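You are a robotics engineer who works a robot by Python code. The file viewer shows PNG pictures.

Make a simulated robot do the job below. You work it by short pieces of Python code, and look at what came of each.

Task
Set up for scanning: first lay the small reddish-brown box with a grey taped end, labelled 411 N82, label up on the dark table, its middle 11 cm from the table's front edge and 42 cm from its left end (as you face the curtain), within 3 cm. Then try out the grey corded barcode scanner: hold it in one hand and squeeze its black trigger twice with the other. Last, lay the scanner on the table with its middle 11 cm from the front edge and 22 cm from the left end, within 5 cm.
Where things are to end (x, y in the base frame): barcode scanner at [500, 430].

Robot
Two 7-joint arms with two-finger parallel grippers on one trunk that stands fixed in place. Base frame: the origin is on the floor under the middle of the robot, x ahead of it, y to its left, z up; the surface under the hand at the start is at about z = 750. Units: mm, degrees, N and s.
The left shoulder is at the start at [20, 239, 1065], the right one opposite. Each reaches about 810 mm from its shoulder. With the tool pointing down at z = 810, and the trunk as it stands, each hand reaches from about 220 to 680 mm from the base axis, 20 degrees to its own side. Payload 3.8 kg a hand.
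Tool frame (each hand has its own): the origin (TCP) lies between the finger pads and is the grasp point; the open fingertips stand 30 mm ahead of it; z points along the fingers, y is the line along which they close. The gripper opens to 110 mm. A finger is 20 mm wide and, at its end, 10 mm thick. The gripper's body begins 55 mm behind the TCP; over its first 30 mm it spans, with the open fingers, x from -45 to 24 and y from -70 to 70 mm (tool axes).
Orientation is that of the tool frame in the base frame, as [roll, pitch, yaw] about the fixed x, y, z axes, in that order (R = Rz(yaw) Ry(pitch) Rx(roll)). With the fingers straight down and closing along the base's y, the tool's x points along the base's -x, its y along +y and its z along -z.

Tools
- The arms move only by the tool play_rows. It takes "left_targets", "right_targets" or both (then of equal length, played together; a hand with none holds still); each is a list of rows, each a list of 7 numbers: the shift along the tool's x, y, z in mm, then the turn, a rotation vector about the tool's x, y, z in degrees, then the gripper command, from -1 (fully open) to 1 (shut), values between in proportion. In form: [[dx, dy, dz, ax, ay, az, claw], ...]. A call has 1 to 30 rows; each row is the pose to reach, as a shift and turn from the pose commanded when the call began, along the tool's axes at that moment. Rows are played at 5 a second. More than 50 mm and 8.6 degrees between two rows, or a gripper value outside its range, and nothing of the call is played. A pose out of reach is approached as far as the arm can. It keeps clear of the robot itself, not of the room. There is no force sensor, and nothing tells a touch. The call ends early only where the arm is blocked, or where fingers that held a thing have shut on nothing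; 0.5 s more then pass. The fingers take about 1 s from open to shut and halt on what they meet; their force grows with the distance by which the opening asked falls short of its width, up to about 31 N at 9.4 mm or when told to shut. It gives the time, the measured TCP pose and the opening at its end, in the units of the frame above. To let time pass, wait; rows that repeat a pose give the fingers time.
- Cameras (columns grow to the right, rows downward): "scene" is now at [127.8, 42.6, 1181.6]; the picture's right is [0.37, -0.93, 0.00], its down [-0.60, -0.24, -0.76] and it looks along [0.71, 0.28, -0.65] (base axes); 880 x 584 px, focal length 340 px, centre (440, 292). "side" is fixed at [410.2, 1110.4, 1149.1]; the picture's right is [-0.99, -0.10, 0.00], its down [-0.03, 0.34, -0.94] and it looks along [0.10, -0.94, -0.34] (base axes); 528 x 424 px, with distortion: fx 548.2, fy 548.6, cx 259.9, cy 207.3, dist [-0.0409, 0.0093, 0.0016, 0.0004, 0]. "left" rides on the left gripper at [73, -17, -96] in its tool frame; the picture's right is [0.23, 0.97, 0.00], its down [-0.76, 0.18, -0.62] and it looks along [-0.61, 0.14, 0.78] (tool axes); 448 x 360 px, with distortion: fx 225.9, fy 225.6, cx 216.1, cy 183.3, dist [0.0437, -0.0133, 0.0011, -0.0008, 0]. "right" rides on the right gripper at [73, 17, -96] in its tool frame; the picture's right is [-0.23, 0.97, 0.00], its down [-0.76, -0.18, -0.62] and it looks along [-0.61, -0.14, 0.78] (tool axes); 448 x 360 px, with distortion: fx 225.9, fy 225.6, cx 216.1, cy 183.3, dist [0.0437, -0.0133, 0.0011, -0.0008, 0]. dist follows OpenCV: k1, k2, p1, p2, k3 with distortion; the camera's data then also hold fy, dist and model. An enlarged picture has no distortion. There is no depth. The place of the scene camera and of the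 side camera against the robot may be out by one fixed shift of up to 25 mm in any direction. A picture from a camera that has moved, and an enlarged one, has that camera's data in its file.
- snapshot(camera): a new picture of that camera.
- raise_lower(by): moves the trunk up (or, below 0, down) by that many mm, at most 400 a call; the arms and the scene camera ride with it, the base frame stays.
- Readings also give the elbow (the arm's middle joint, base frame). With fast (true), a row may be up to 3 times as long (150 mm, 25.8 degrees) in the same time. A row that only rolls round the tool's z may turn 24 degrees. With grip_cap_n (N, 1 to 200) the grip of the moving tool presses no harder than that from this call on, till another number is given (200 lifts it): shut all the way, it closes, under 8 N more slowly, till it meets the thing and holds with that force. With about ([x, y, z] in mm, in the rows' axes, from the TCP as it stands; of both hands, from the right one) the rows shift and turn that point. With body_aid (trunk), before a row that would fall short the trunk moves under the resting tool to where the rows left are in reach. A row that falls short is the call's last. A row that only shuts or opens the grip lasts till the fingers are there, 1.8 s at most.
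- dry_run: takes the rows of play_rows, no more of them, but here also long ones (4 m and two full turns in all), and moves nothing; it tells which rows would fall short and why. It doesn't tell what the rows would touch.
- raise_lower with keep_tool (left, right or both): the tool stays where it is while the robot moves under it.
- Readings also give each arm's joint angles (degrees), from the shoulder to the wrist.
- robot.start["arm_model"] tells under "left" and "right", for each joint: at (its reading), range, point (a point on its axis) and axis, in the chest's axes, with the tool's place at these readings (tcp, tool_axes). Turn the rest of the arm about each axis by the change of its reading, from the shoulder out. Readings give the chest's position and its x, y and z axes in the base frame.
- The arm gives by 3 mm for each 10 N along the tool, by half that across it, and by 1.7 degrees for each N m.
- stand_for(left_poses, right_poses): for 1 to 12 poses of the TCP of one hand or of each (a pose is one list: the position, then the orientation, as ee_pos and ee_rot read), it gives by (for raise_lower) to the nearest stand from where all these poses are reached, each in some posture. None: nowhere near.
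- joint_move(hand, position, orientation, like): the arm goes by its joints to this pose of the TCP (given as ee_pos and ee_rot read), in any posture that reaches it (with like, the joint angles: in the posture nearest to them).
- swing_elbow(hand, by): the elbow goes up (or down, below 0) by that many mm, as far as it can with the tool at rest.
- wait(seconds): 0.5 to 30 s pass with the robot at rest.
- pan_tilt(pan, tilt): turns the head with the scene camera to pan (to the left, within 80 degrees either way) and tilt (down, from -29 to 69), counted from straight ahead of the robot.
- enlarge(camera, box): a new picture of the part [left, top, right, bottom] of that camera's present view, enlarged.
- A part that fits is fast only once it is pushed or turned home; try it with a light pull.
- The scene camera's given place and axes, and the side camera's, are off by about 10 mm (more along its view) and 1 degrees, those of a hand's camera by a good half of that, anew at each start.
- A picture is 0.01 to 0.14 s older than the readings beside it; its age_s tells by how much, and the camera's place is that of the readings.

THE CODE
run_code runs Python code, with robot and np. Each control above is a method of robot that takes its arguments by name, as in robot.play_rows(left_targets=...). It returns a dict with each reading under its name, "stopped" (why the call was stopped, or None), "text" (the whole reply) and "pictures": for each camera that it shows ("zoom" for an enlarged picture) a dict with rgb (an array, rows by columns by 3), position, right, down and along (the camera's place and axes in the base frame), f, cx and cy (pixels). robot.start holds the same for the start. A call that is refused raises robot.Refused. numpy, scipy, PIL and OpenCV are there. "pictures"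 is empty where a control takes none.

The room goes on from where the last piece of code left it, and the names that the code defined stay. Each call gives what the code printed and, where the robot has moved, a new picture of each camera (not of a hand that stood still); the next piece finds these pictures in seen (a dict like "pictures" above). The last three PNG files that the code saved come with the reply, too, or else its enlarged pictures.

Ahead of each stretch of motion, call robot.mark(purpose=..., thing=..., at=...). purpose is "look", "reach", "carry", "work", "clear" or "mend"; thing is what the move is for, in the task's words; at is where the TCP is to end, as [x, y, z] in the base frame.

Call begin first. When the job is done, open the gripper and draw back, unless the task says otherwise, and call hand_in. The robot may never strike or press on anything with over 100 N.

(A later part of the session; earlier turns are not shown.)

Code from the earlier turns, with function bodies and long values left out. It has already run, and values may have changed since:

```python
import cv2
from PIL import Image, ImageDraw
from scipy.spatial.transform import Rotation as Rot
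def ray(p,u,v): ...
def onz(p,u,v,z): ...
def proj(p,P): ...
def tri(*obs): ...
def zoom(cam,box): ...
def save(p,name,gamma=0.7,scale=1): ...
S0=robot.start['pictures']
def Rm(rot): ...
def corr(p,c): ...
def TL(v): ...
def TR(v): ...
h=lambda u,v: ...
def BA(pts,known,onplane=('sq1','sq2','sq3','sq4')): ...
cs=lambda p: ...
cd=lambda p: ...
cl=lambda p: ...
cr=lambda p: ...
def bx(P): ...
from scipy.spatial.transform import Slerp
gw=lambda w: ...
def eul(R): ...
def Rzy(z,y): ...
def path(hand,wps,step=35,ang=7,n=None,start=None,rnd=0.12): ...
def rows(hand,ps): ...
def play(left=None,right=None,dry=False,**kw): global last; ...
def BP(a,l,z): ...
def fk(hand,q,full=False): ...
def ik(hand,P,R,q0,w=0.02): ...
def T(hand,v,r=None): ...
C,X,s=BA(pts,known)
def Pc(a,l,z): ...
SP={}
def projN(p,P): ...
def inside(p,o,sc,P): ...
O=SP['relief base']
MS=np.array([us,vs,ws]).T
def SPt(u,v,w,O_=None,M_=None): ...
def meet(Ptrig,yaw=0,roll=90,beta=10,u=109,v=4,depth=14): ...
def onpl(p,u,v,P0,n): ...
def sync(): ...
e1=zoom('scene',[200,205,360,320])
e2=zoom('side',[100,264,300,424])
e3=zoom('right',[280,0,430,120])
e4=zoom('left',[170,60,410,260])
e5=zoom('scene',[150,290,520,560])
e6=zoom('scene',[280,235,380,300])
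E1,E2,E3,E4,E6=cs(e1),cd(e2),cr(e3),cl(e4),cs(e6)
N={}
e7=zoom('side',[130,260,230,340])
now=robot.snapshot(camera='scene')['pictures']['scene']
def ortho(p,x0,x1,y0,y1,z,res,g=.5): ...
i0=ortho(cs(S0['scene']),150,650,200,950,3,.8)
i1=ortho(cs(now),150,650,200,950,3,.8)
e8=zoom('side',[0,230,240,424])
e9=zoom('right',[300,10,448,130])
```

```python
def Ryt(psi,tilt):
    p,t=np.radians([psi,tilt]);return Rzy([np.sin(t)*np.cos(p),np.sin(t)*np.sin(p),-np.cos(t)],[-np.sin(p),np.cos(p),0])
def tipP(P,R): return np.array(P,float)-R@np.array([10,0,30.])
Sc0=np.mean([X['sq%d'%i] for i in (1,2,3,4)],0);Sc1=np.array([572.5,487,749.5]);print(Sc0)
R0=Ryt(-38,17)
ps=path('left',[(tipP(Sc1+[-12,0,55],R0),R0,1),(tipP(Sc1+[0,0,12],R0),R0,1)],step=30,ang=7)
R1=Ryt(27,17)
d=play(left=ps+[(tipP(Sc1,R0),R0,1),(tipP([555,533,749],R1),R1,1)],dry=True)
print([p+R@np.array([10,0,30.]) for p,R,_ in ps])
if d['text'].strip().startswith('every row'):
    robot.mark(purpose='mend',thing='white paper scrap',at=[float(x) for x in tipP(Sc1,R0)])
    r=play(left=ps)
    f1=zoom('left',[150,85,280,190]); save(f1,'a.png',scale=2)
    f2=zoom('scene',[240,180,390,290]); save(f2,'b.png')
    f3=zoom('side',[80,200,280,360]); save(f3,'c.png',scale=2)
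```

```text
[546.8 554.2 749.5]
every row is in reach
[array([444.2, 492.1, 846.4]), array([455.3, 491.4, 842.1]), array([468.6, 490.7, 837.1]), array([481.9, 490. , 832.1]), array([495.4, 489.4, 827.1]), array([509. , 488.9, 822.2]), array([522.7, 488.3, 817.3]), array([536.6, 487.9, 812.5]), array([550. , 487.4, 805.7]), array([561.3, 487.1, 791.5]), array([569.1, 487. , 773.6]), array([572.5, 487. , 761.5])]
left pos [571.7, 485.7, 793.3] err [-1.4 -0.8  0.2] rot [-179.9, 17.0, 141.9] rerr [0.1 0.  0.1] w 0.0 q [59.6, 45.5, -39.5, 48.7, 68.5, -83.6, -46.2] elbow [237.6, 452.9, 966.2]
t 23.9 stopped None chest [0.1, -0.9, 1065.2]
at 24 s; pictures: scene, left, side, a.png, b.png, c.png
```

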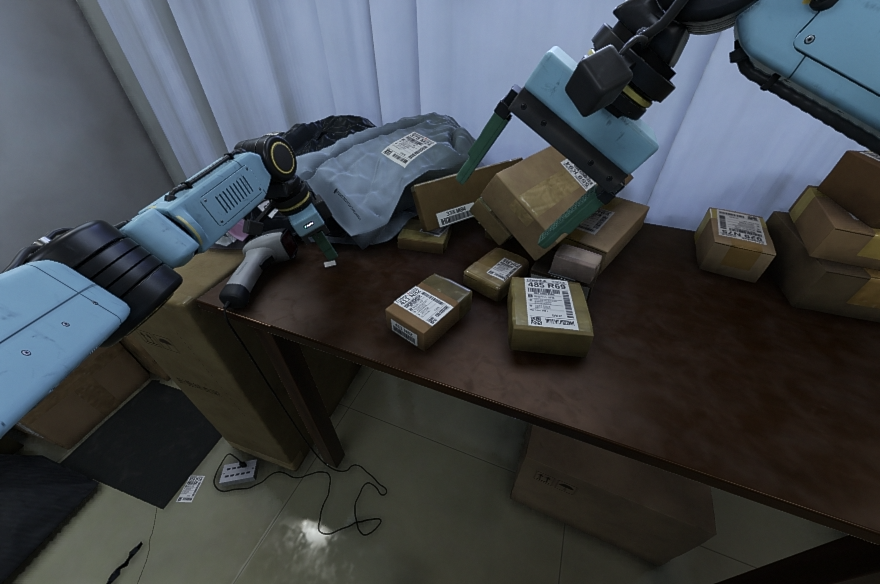

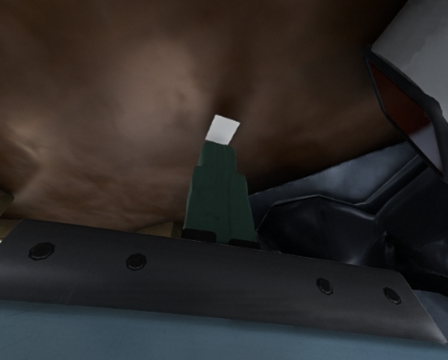

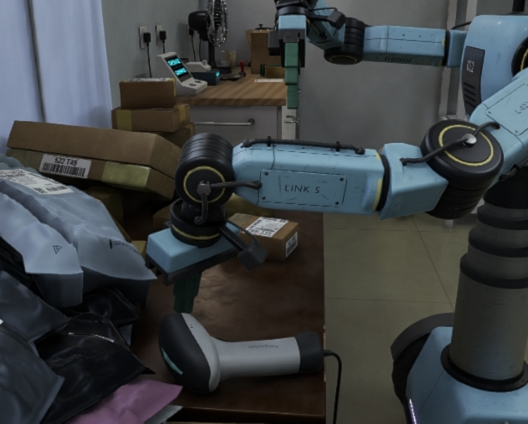

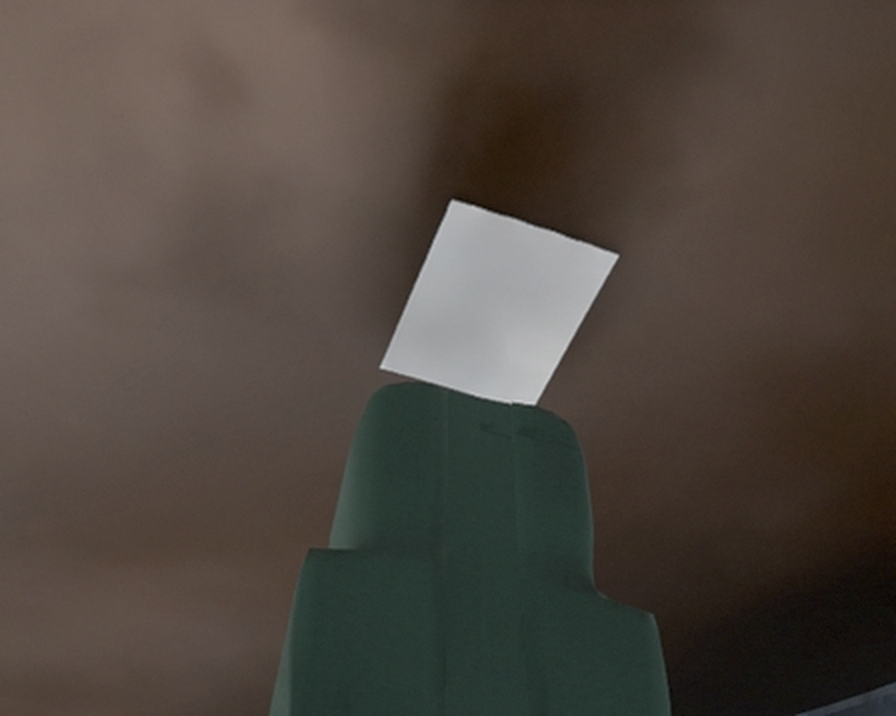

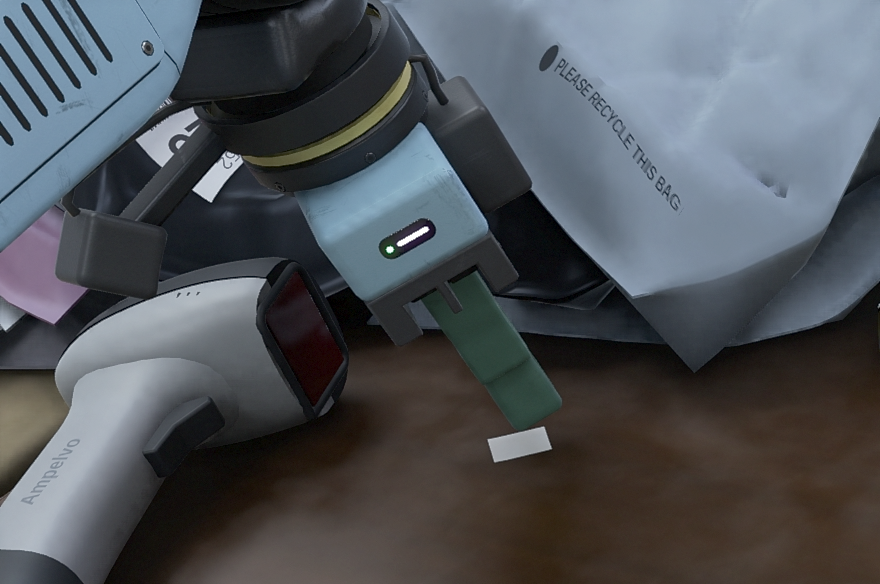

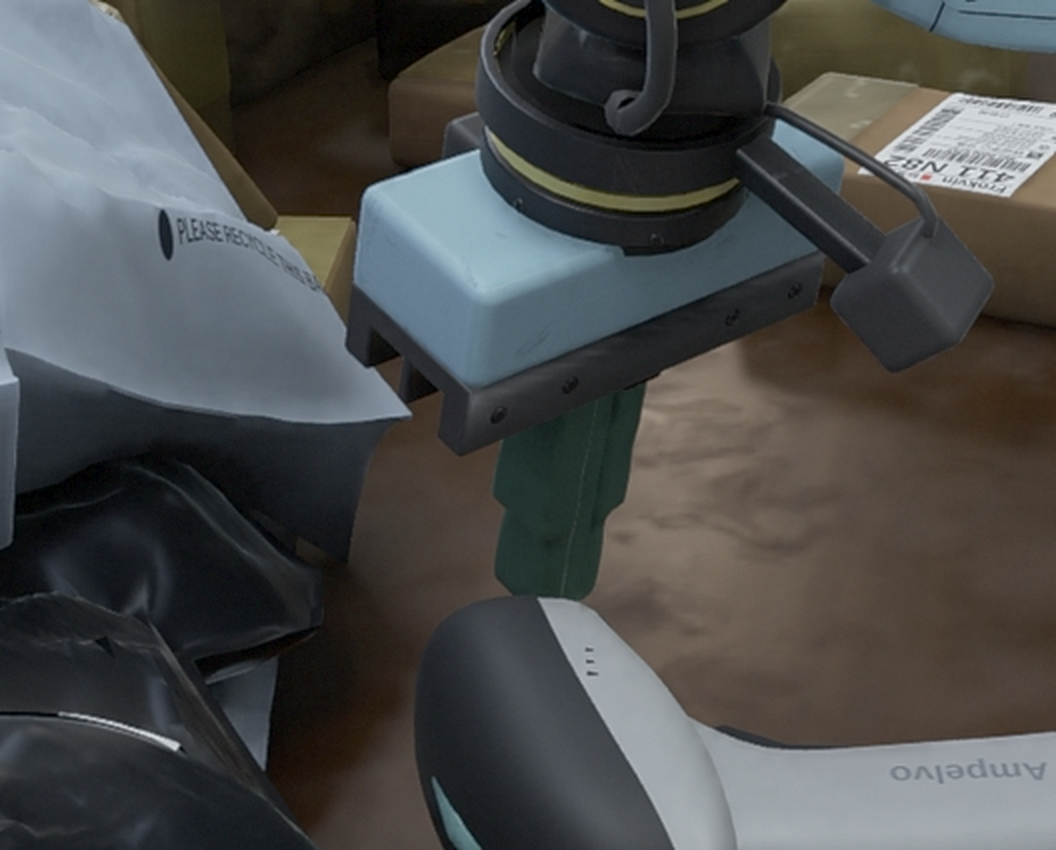

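```python
F1,F2=cl(f1),cs(f2);cc=[]
for l_uv,s_uv in (((619,255),(487,439)),((536,404),(545,427)),((380,368),(552,449)),((452,200),(494,462))):
    P,e=tri((F1,*h(*l_uv)),(F2,*s_uv));print(P,e);cc.append(P)
Sc1=np.mean(cc,0);print(Sc1,T('left',[10,0,30]))
def tp(z,xy=None,R=None): 
    xy=Sc1 if xy is None else xy;R=R0 if R is None else R
    return (tipP([xy[0]+0.7,xy[1]+0.4,z],R),R,1)
r=play(left=[tp(756),tp(752.5),tp(750.5),tp(749)])
print(T('left',[10,0,30]))
f1=zoom('left',[150,85,280,190]); save(f1,'a.png',scale=2)
f2=zoom('scene',[280,230,370,290]); save(f2,'b.png')
```

```text
[571.1 501.1 749.8] [0.3, 0.3]
[587.7 486.  748.1] [0.1, 0.1]
[576.1 474.2 748.9] [0.4, 0.4]
[560.1 489.7 749.5] [0.5, 0.5]
[573.7 487.7 749.1] [571.  486.1 761.7]
left pos [575.0, 487.2, 782.6] err [-0.1 -0.5  2. ] rot [-179.9, 17.1, 141.7] rerr [ 0.2 -0.1  0.3] w 0.0 q [59.5, 44.4, -39.6, 46.2, 68.2, -82.2, -47.6] elbow [241.1, 451.1, 961.5]
t 24.9 stopped None chest [-0.1, -1.1, 1065.3]
[574.4 487.6 751. ]
at 25 s; pictures: scene, left, side, a.png, b.png
```

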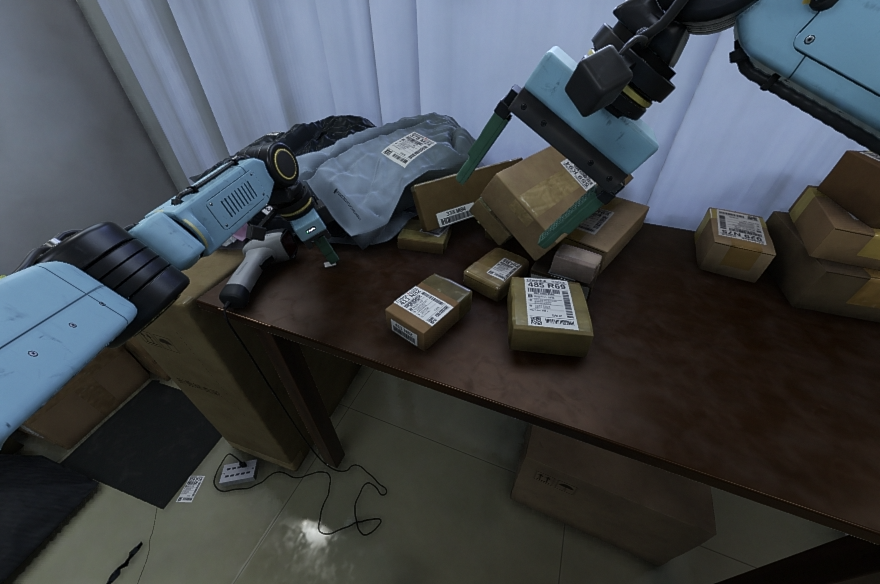

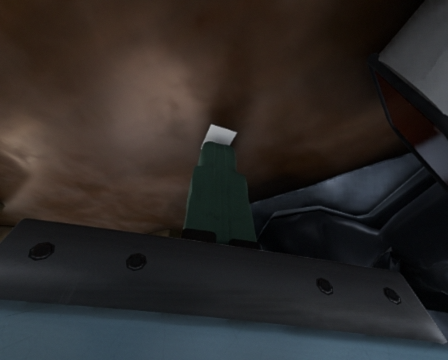

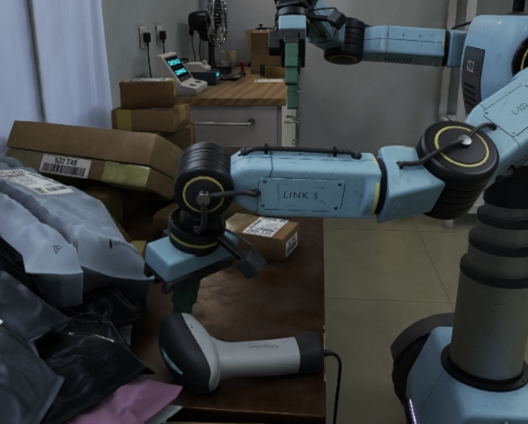

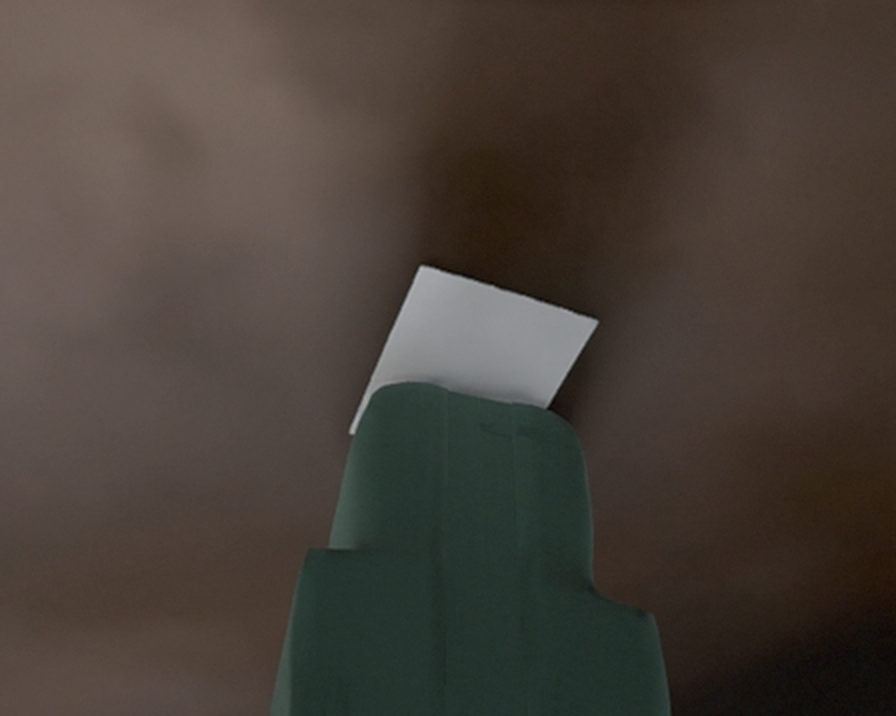

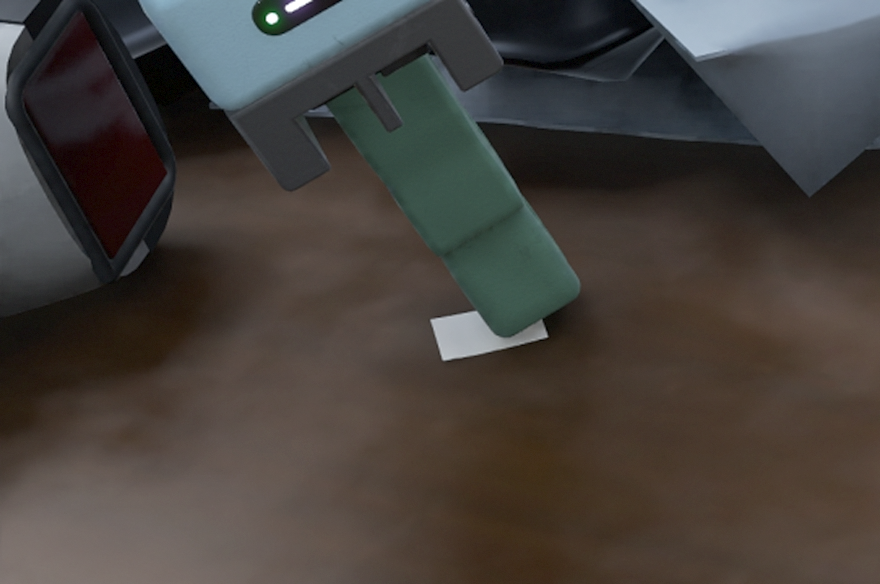

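```python
Sc2=np.array([555,532,749.]);
robot.mark(purpose='mend',thing='white paper scrap',at=[float(x) for x in tipP(Sc2,R1)])
sl=lambda s_:tp(748.7,Sc1+(Sc2-Sc1)*s_,Ryt(-38+65*s_,17))
r=play(left=[sl(s_) for s_ in (.06,.16,.27,.38,.46)])
print(T('left',[10,0,30]))
f1=zoom('left',[150,85,280,190]); save(f1,'a.png',scale=2)
f2=zoom('scene',[240,190,380,290]); save(f2,'b.png')
f3=zoom('side',[80,220,280,380]); save(f3,'c.png',scale=2)
```

```text
left pos [566.8, 507.1, 784.2] err [ 0.2 -1.3  3.9] rot [-179.6, 17.0, 171.7] rerr [0.5 0.  0.2] w 0.0 q [53.9, 48.4, -37.1, 56.4, 61.7, -79.1, -13.2] elbow [216.4, 466.2, 951.0]
t 26.2 stopped None chest [-0.2, -1.2, 1065.2]
[566.  507.  752.6]
at 26 s; pictures: scene, left, side, a.png, b.png, c.png
```

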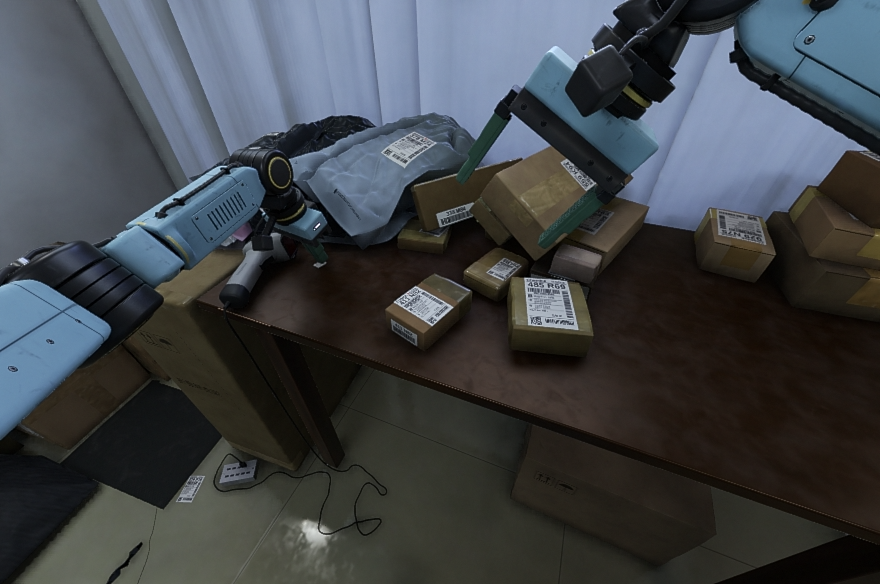

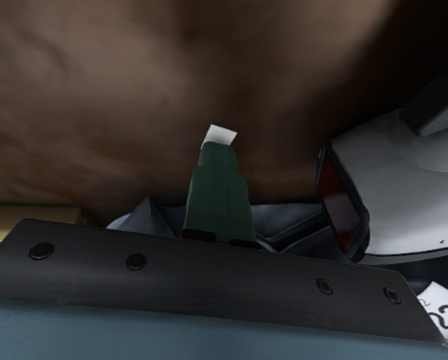

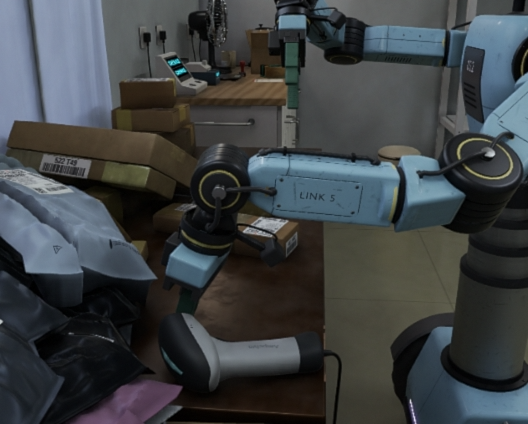

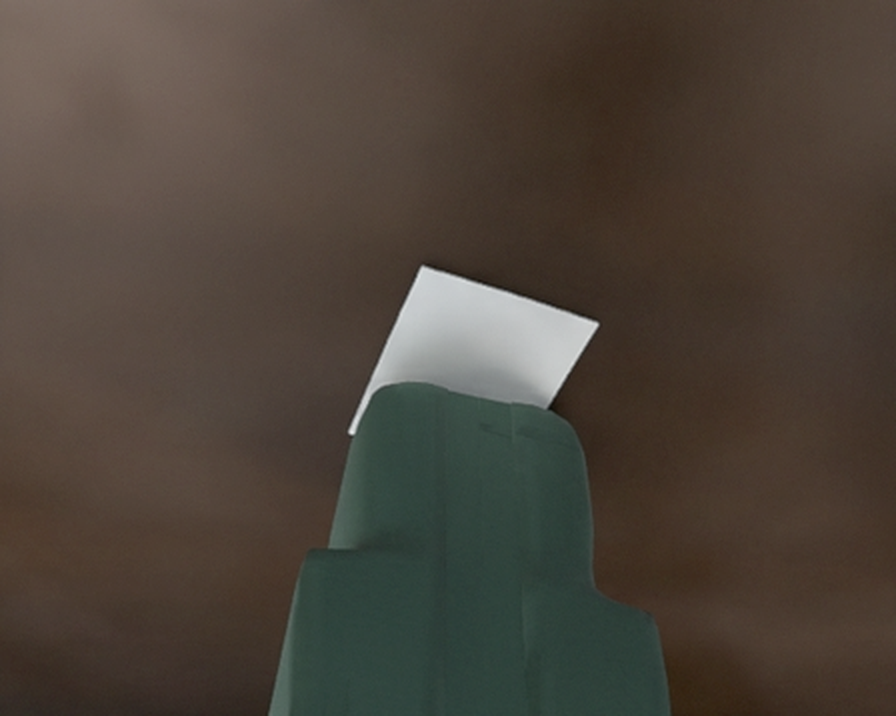

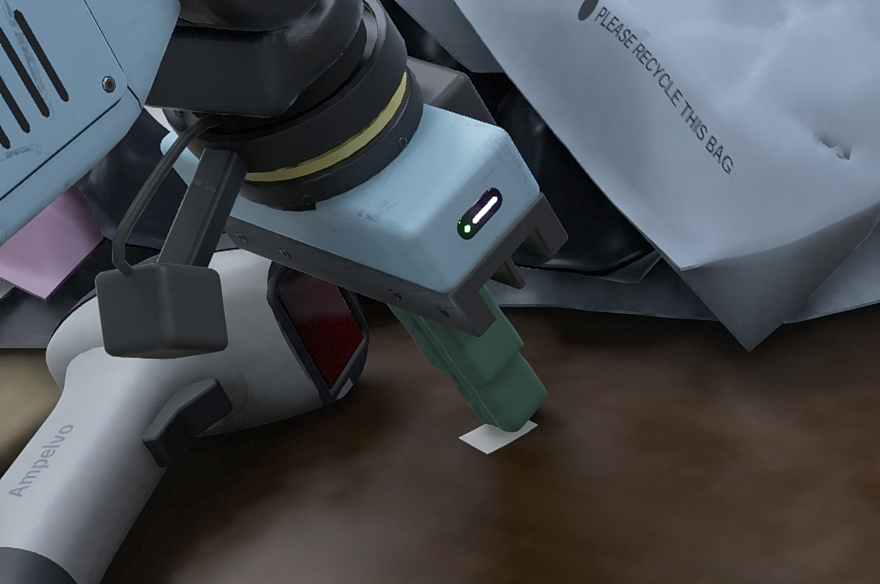

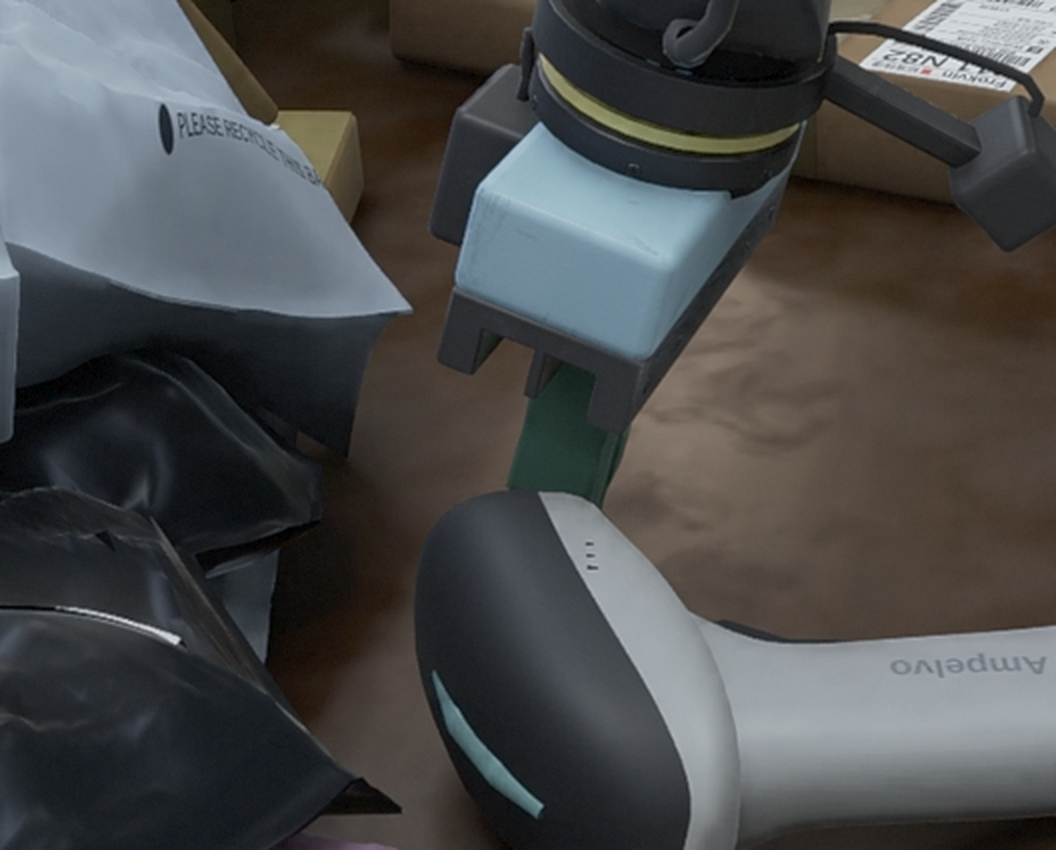

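```python
sl=lambda s_:tp(749.6,Sc1+(Sc2-Sc1)*s_,Ryt(-38+65*s_,17))
r=play(left=[sl(s_) for s_ in (.53,.64,.75,.86,.95,1.0)])
ks=['A','o','vent','relief'];A0=np.array([SP[k] for k in ks])[:,:2];A1=np.array([N[k] for k in ks])[:,:2]
a0,a1=A0-A0.mean(0),A1-A1.mean(0);dth=np.arctan2((a0[:,0]*a1[:,1]-a0[:,1]*a1[:,0]).sum(),(a0*a1).sum());print(np.degrees(dth))
Rz=Rot.from_euler('z',dth).as_matrix()
O2=Rz@(O-np.r_[A0.mean(0),0])+np.r_[A1.mean(0),0];MS2=Rz@MS
Rs=Ryt(18.5+np.degrees(dth),17);zs_=Rs[:,2]
Ps=SPt(69,4.8,0,O2,MS2)-13.5*zs_;print(Ps,Ps+Rs@np.array([10,0,30.]))
robot.mark(purpose='mend',thing='barcode scanner',at=[float(x) for x in Ps])
up=tp(758,Sc2,R1)
ps=[up]+path('left',[(tipP([535,526,815],R1),R1,1),(Ps-70*zs_,Rs,gw(68)),(Ps-46*zs_,Rs,gw(68))],step=24,start=up[:2],rnd=0.08)
print([(p+R@np.array([10,0,30.]),round(55*(1-g))) for p,R,g in ps])
r=play(left=ps)
y1c=zoom('left',[75,15,335,240]); save(y1c,'a.png',scale=2)
f2=zoom('scene',[240,210,360,300]); save(f2,'b.png')
```

```text
left pos [556.5, 532.2, 782.8] err [ 0.1 -0.6  1.6] rot [-179.7, 17.1, -153.1] rerr [ 0.3 -0.1  0.1] w 0.0 q [52.3, 50.0, -37.8, 60.8, 52.3, -80.4, 25.3] elbow [208.9, 472.9, 945.4]
t 27.8 stopped None chest [-0.6, -0.8, 1064.7]
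1.1406512473181902
[451.1 586.1 786.3] [450.4 585.8 754.6]
[(array([555.7, 532.4, 758. ]), 0), (array([552.1, 531.3, 767.9]), 0), (array([545.3, 529.2, 786.5]), 0), (array([536.5, 527.7, 806.9]), 0), (array([520.4, 533.5, 815.9]), 10), (array([499.5, 544.1, 817.3]), 23), (array([478.6, 554.7, 818.6]), 37), (array([457.7, 565.4, 819.9]), 51), (array([439.1, 575.4, 819.3]), 64), (array([434.8, 580.3, 808.7]), 68), (array([437.7, 581.3, 798.6]), 68)]
left pos [439.1, 581.0, 830.2] err [ 0.7 -0.6 -0. ] rot [179.9, 17.2, -160.7] rerr [ 0.  -0.2  0.3] w 67.6 q [30.7, 76.5, -27.5, 86.6, 71.6, -77.5, 22.8] elbow [88.0, 550.0, 999.8]
t 30.5 stopped None chest [-0.5, -0.6, 1064.7]
at 30 s; pictures: scene, left, side, a.png, b.png
```

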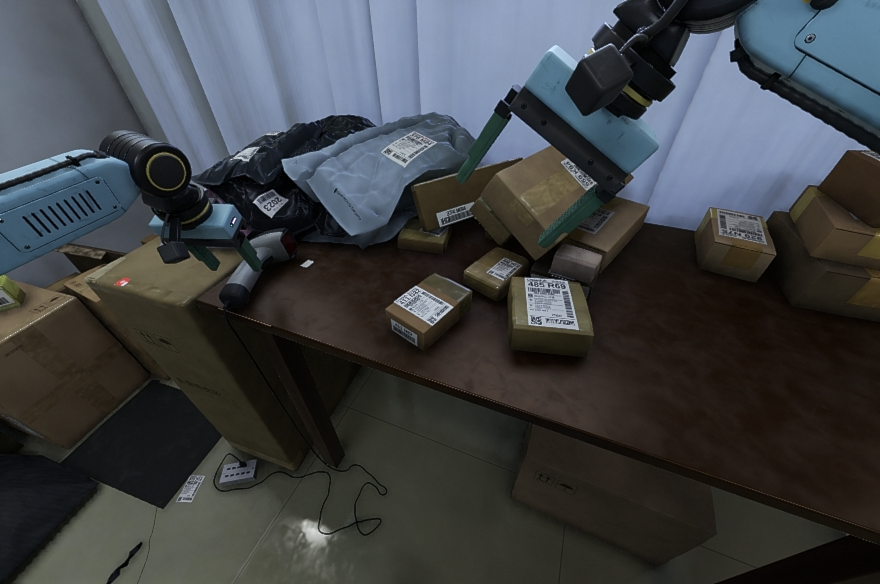

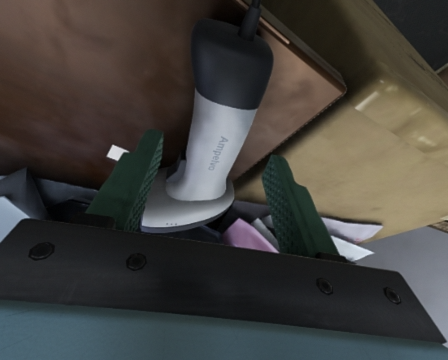

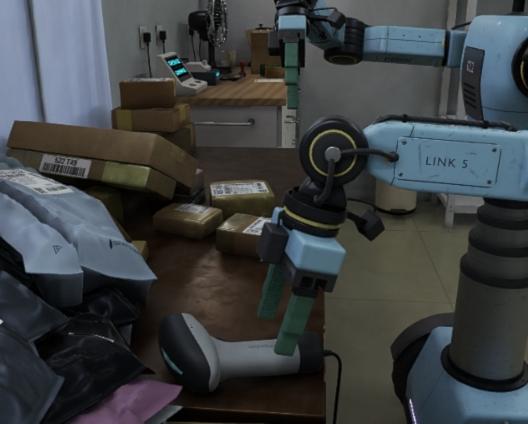

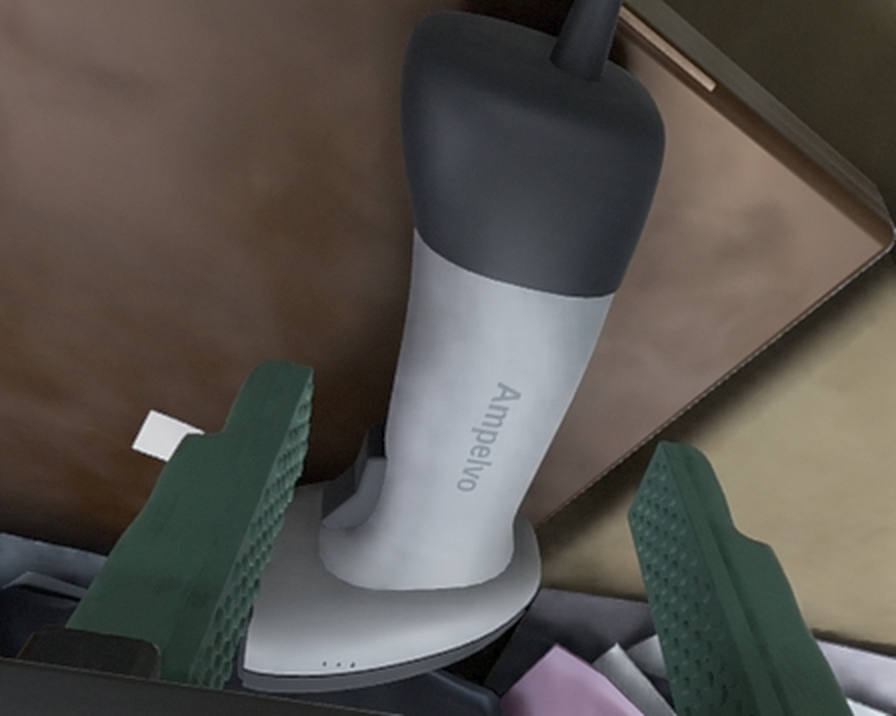

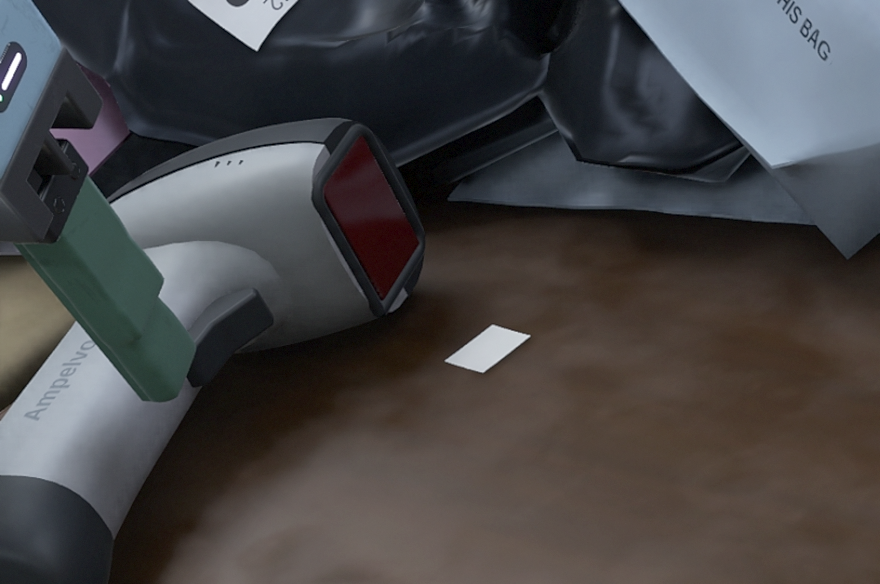

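```python
F2=cs(f2);q=np.array([onz(F2,*uv,749.5) for uv in [(444,360),(483,373),(531,336),(493,324)]]);print(q,q.mean(0),q.mean(0)-Sc0)
def yawq(q):
    a=(q[3]-q[0]+q[2]-q[1]);b=(q[0]-q[1]+q[3]-q[2]);return np.degrees(np.arctan2(a[1],a[0])),np.degrees(np.arctan2(b[1],b[0]))-90
print(yawq(q),yawq(np.array([X['sq%d'%i] for i in (1,2,3,4)])))
c2=cl(y1c)
print([onz(c2,*h(*uv),749.5) for uv in [(152,409),(131,447),(202,432)]])
for uv in [(416,228),(403,320),(388,410),(613,295),(575,380),(540,460),(518,510)]:
    P=onpl(c2,*h(*uv),O2,MS2[:,2]);print(uv,(P-O2)@MS2,Rs.T@(P-Ps))
SL={k:(SP[k]-O)@MS for k in SP}
for k in ks: print(k,2*proj(c2,O2+MS2@SL[k]))
```

```text
[[544.5 539.7 749.5]
 [543.4 523.6 749.5]
 [565.5 522.  749.5]
 [566.4 537.8 749.5]] [554.9 530.8 749.5] [  8.1 -23.4   0. ]
(np.float64(-4.633702837796722), np.float64(-3.5435004795624394)) (np.float64(19.881221950331355), np.float64(18.549812247231927))
[array([545.4, 522.7, 749.5]), array([568.4, 520.8, 749.5]), array([546.6, 538.3, 749.5])]
(416, 228) [ 38.7 -18.5  -0. ] [ 31.  -21.4   6.8]
(403, 320) [ 59.9 -16.7   0. ] [ 10.1 -20.9  11.2]
(388, 410) [ 86.3 -15.1  -0. ] [-15.7 -20.9  16.7]
(613, 295) [40.3 23.8  0. ] [26.9 20.7  7.9]
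(575, 380) [63.3 24.7 -0. ] [ 4.4 20.2 12.7]
(540, 460) [90.3 25.9 -0. ] [-22.   19.7  18.3]
(518, 510) [110.7  26.8  -0. ] [-42.   19.4  22.5]
A [509.8 387.1]
o [469.  479.8]
vent [343.2 662. ]
relief [605.4 -40.4]
at 30 s; pictures: none, as the robot has not moved
```

```python
Ps=Ps+0.2*Rs[:,1]
robot.mark(purpose='mend',thing='barcode scanner',at=[float(x) for x in Ps])
r=play(left=[(Ps-d*zs_,Rs,gw(w)) for d,w in ((34,65),(19,62),(7,59),(0,56))])
if np.linalg.norm(np.array(r['left_ee_pos'])-Ps)<3:
    r=play(left=[(Ps,Rs,1.0)]);rg_=r
    g0=zoom('left',[95,5,355,240]); save(g0,'a.png',scale=2)
    r=play(left=[(Ps+np.array([-1,-0.5,4]),Rs,1.0),(Ps+np.array([-3,-1,10]),Rs,1.0)])
g1=zoom('left',[95,5,355,240]); save(g1,'b.png',scale=2)
g2=zoom('side',[140,264,340,424]); save(g2,'c.png',scale=2)
```

```text
left pos [450.0, 585.9, 785.6] err [-1.  -0.4 -0.7] rot [180.0, 16.8, -160.7] rerr [0.1 0.2 0.3] w 56.1 q [31.6, 72.0, -31.3, 80.8, 68.7, -73.2, 20.7] elbow [98.5, 540.1, 981.4]
t 31.6 stopped None chest [-0.4, -0.6, 1065.2]
left pos [450.0, 586.0, 786.0] err [-1.  -0.3 -0.3] rot [-180.0, 17.0, -160.6] rerr [0.1 0.  0.2] w 40.3 q [31.6, 72.0, -31.3, 80.8, 68.7, -73.2, 20.7] elbow [98.5, 540.1, 981.4]
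t 32.6 stopped None chest [-0.5, -0.6, 1065.2]
left pos [447.0, 585.1, 795.1] err [-1.  -0.2 -1.2] rot [180.0, 16.9, -160.7] rerr [0.1 0.1 0.3] w 40.3 q [31.3, 73.3, -30.8, 82.4, 69.6, -74.0, 21.3] elbow [98.8, 542.1, 986.5]
t 33.5 stopped None chest [-0.3, -0.4, 1065.2]
at 34 s; pictures: scene, left, side, a.png, b.png, c.png
```

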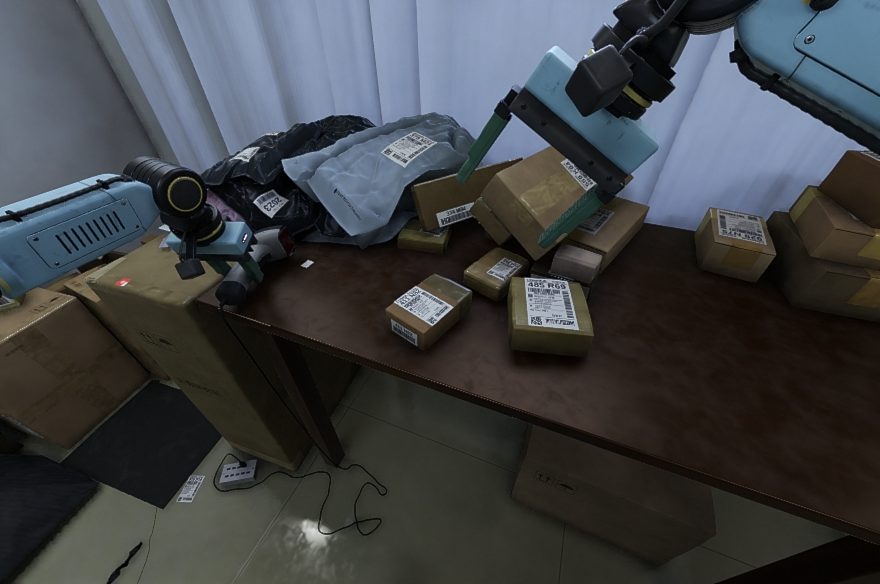

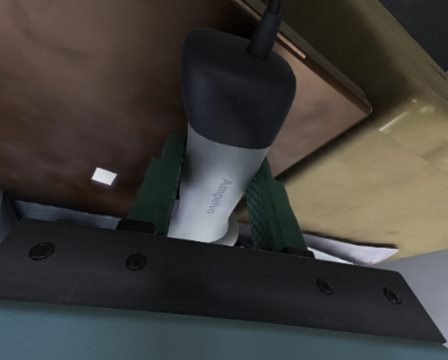

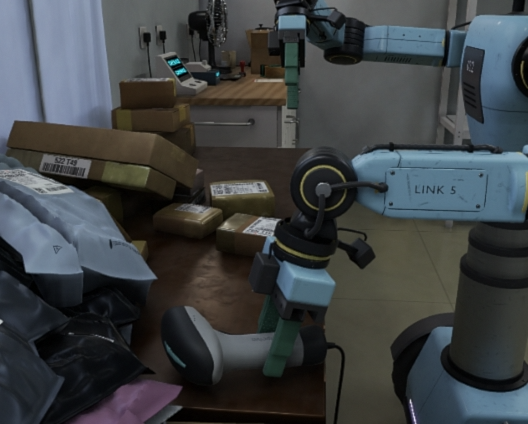

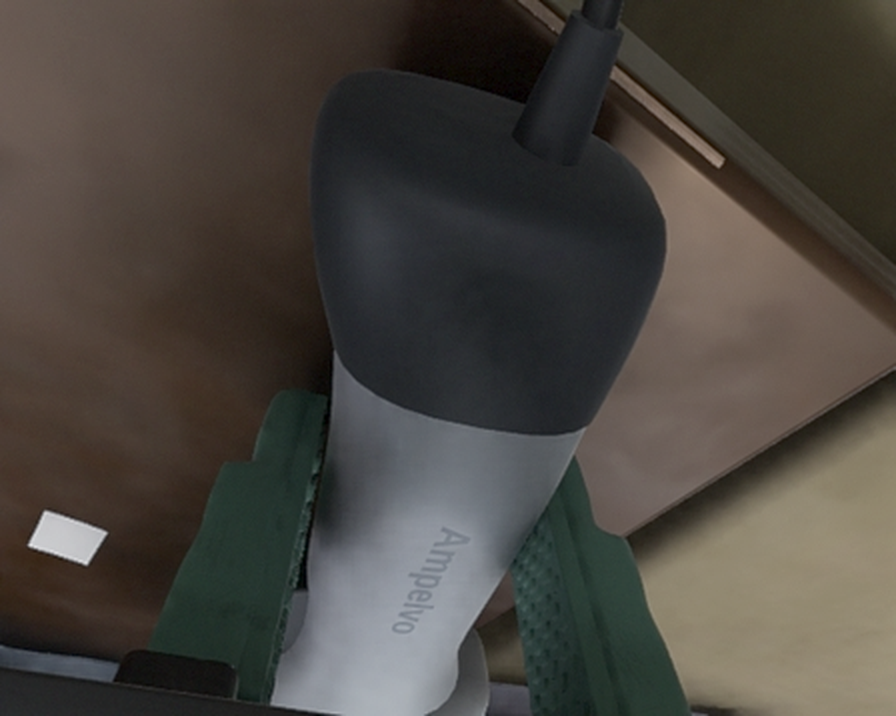

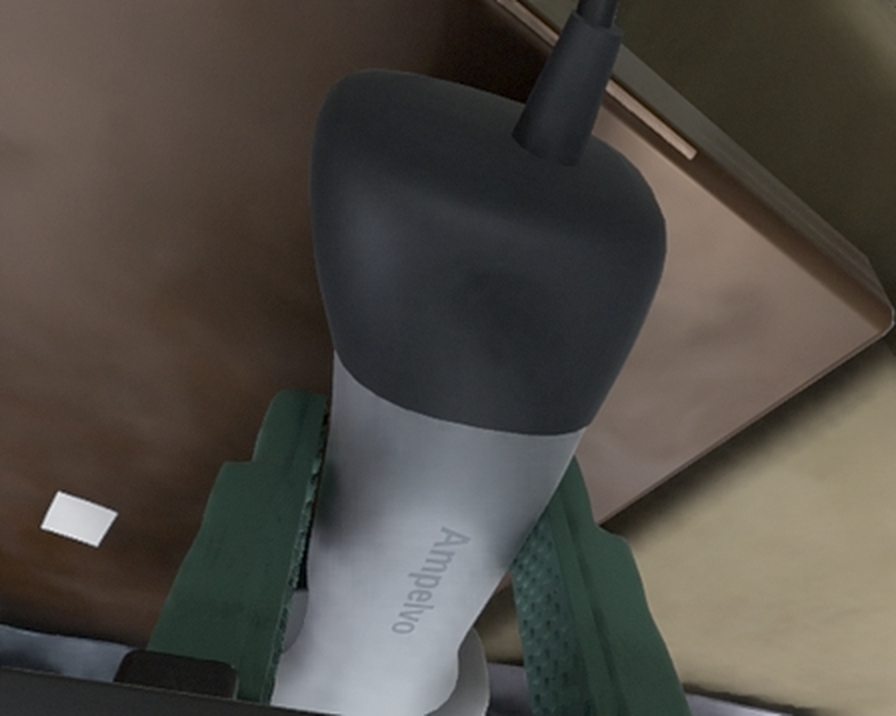

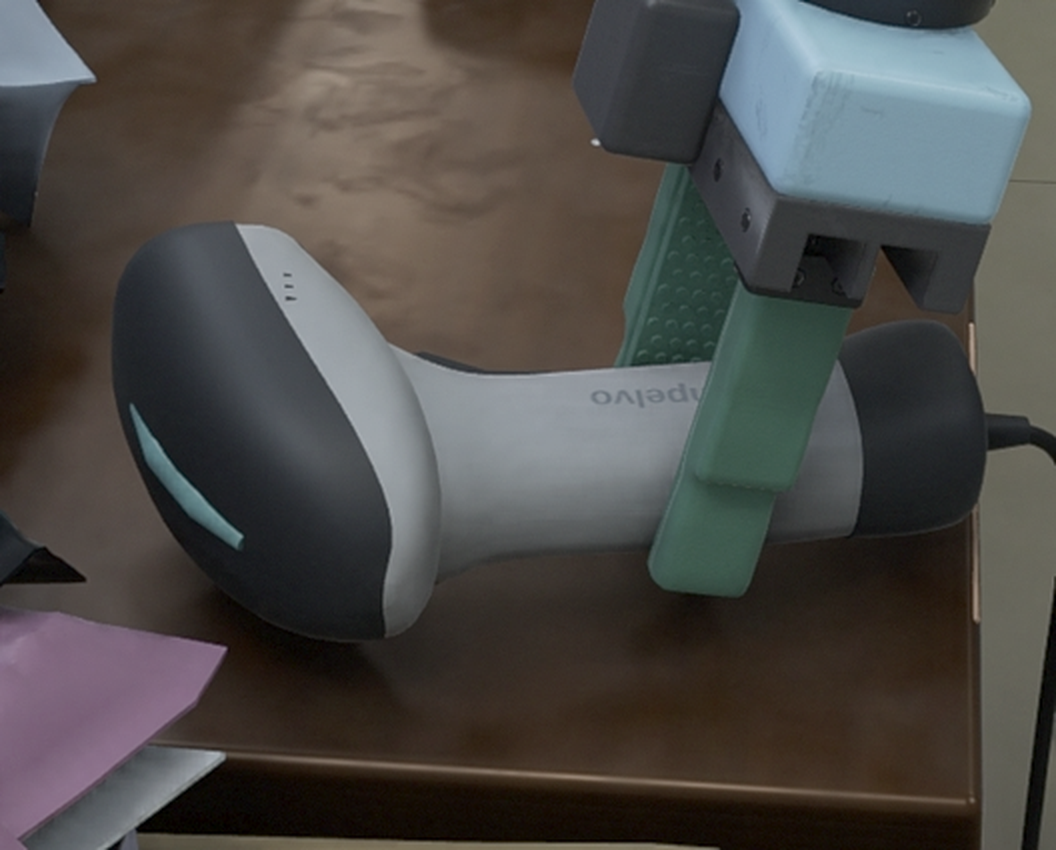

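```python
Psm=np.array(rg_['left_ee_pos']);Rsm=Rm(rg_['left_ee_rot'])
O2b=O2+np.array([0,0,0.]);Ot=Rsm.T@(O2b-Psm);Mt=Rsm.T@MS2
Pt=[465,250,920]
PL,RL,PR,RR=meet(Pt,8,beta=5)
Pm=np.array([436,470,838.])
Rmid=Slerp([0,1],Rot.from_matrix([Rs,RL]))(0.12).as_matrix()
robot.mark(purpose='carry',thing='barcode scanner',at=[float(x) for x in PL])
L=path('left',[(np.array([442,550,808.]),Rs,1),(Pm,Rmid,1)],step=18,ang=5)
r=play(left=L)
g1=zoom('left',[95,5,355,240]); save(g1,'b.png',scale=2)
```

```text
left pos [436.4, 470.1, 838.7] err [0.4 0.1 0.7] rot [-168.6, 14.7, -158.5] rerr [ 0.3  0.2 -0.1] w 40.3 q [28.8, 76.3, -27.0, 101.5, 78.6, -76.3, 37.5] elbow [86.9, 548.3, 1000.4]
t 36.1 stopped None chest [-0.4, -0.5, 1065.2]
at 36 s; pictures: scene, left, side, b.png
```

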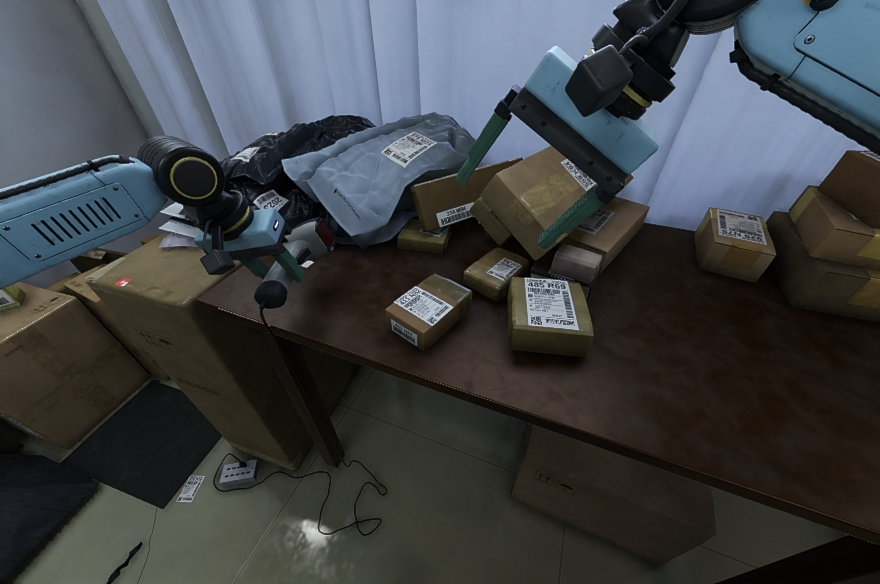

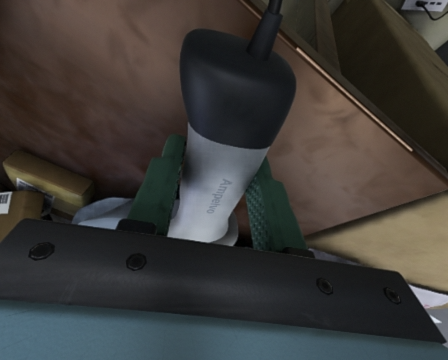

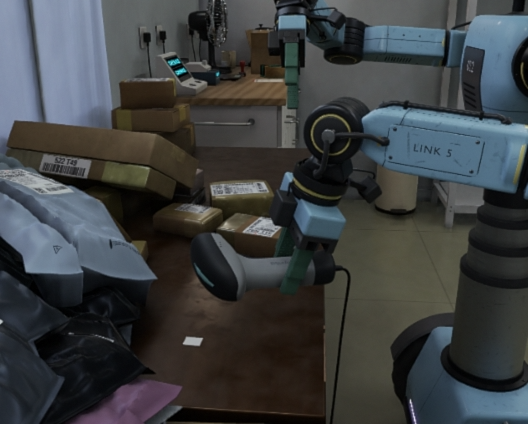

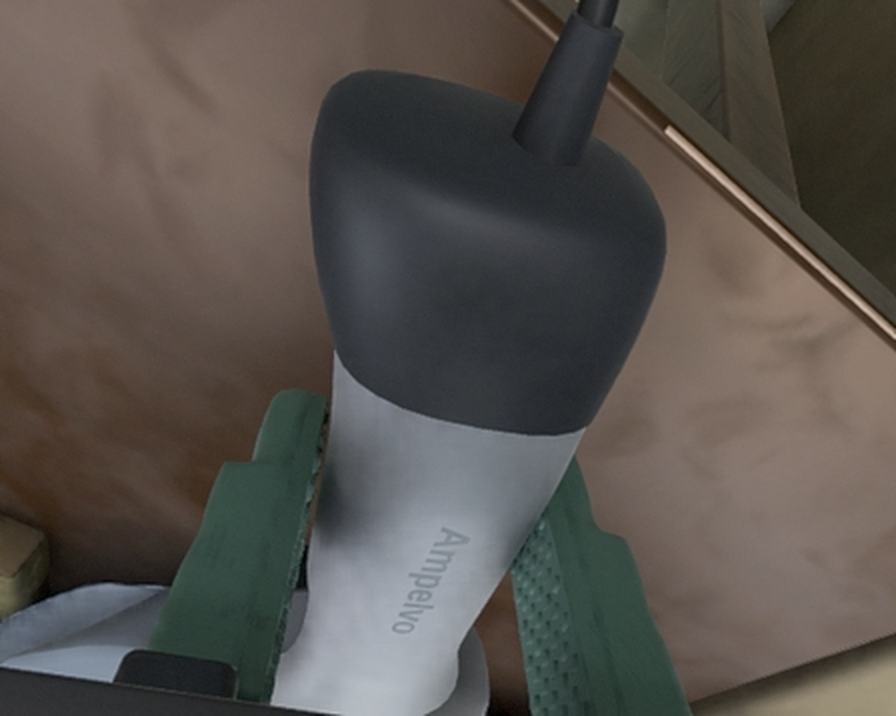

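```python
L=path('left',[(PL,RL,1)],step=22,ang=5.5)
R_=path('right',[(PR-62*RR[:,2],RR,gw(74))],n=len(L))
print(len(L))
d=play(left=L,right=R_,dry=True)
if d['text'].strip().startswith('every row'):
    robot.mark(purpose='carry',thing='barcode scanner',at=[float(x) for x in PL])
    r=play(left=L,right=R_)
    g1=zoom('left',[95,5,355,240]); save(g1,'a.png',scale=2)
    g2=zoom('right',[100,25,360,245]); save(g2,'b.png',scale=2)
    g3=zoom('scene',[320,170,470,280]); save(g3,'c.png')
```

```text
17
every row is in reach
left pos [419.2, 257.4, 920.0] err [-0.5  0.6  0.8] rot [-91.0, -3.2, -160.0] rerr [-0.   0.  -0.1] w 40.3 q [5.5, 58.2, -7.7, 108.0, 141.4, -51.2, 14.6] elbow [67.0, 508.9, 894.1]
right pos [468.6, 175.2, 919.4] err [-0.4  1.1 -0.6] rot [90.0, 0.0, -177.1] rerr [-0.  -0.1 -0. ] w 73.1 q [47.5, 1.1, -48.8, 74.2, -69.9, 46.8, -157.7] elbow [269.1, -224.3, 861.5]
t 40.3 stopped None chest [-0.4, -0.5, 1065.1]
at 41 s; pictures: scene, right, left, side, a.png, b.png, c.png
```

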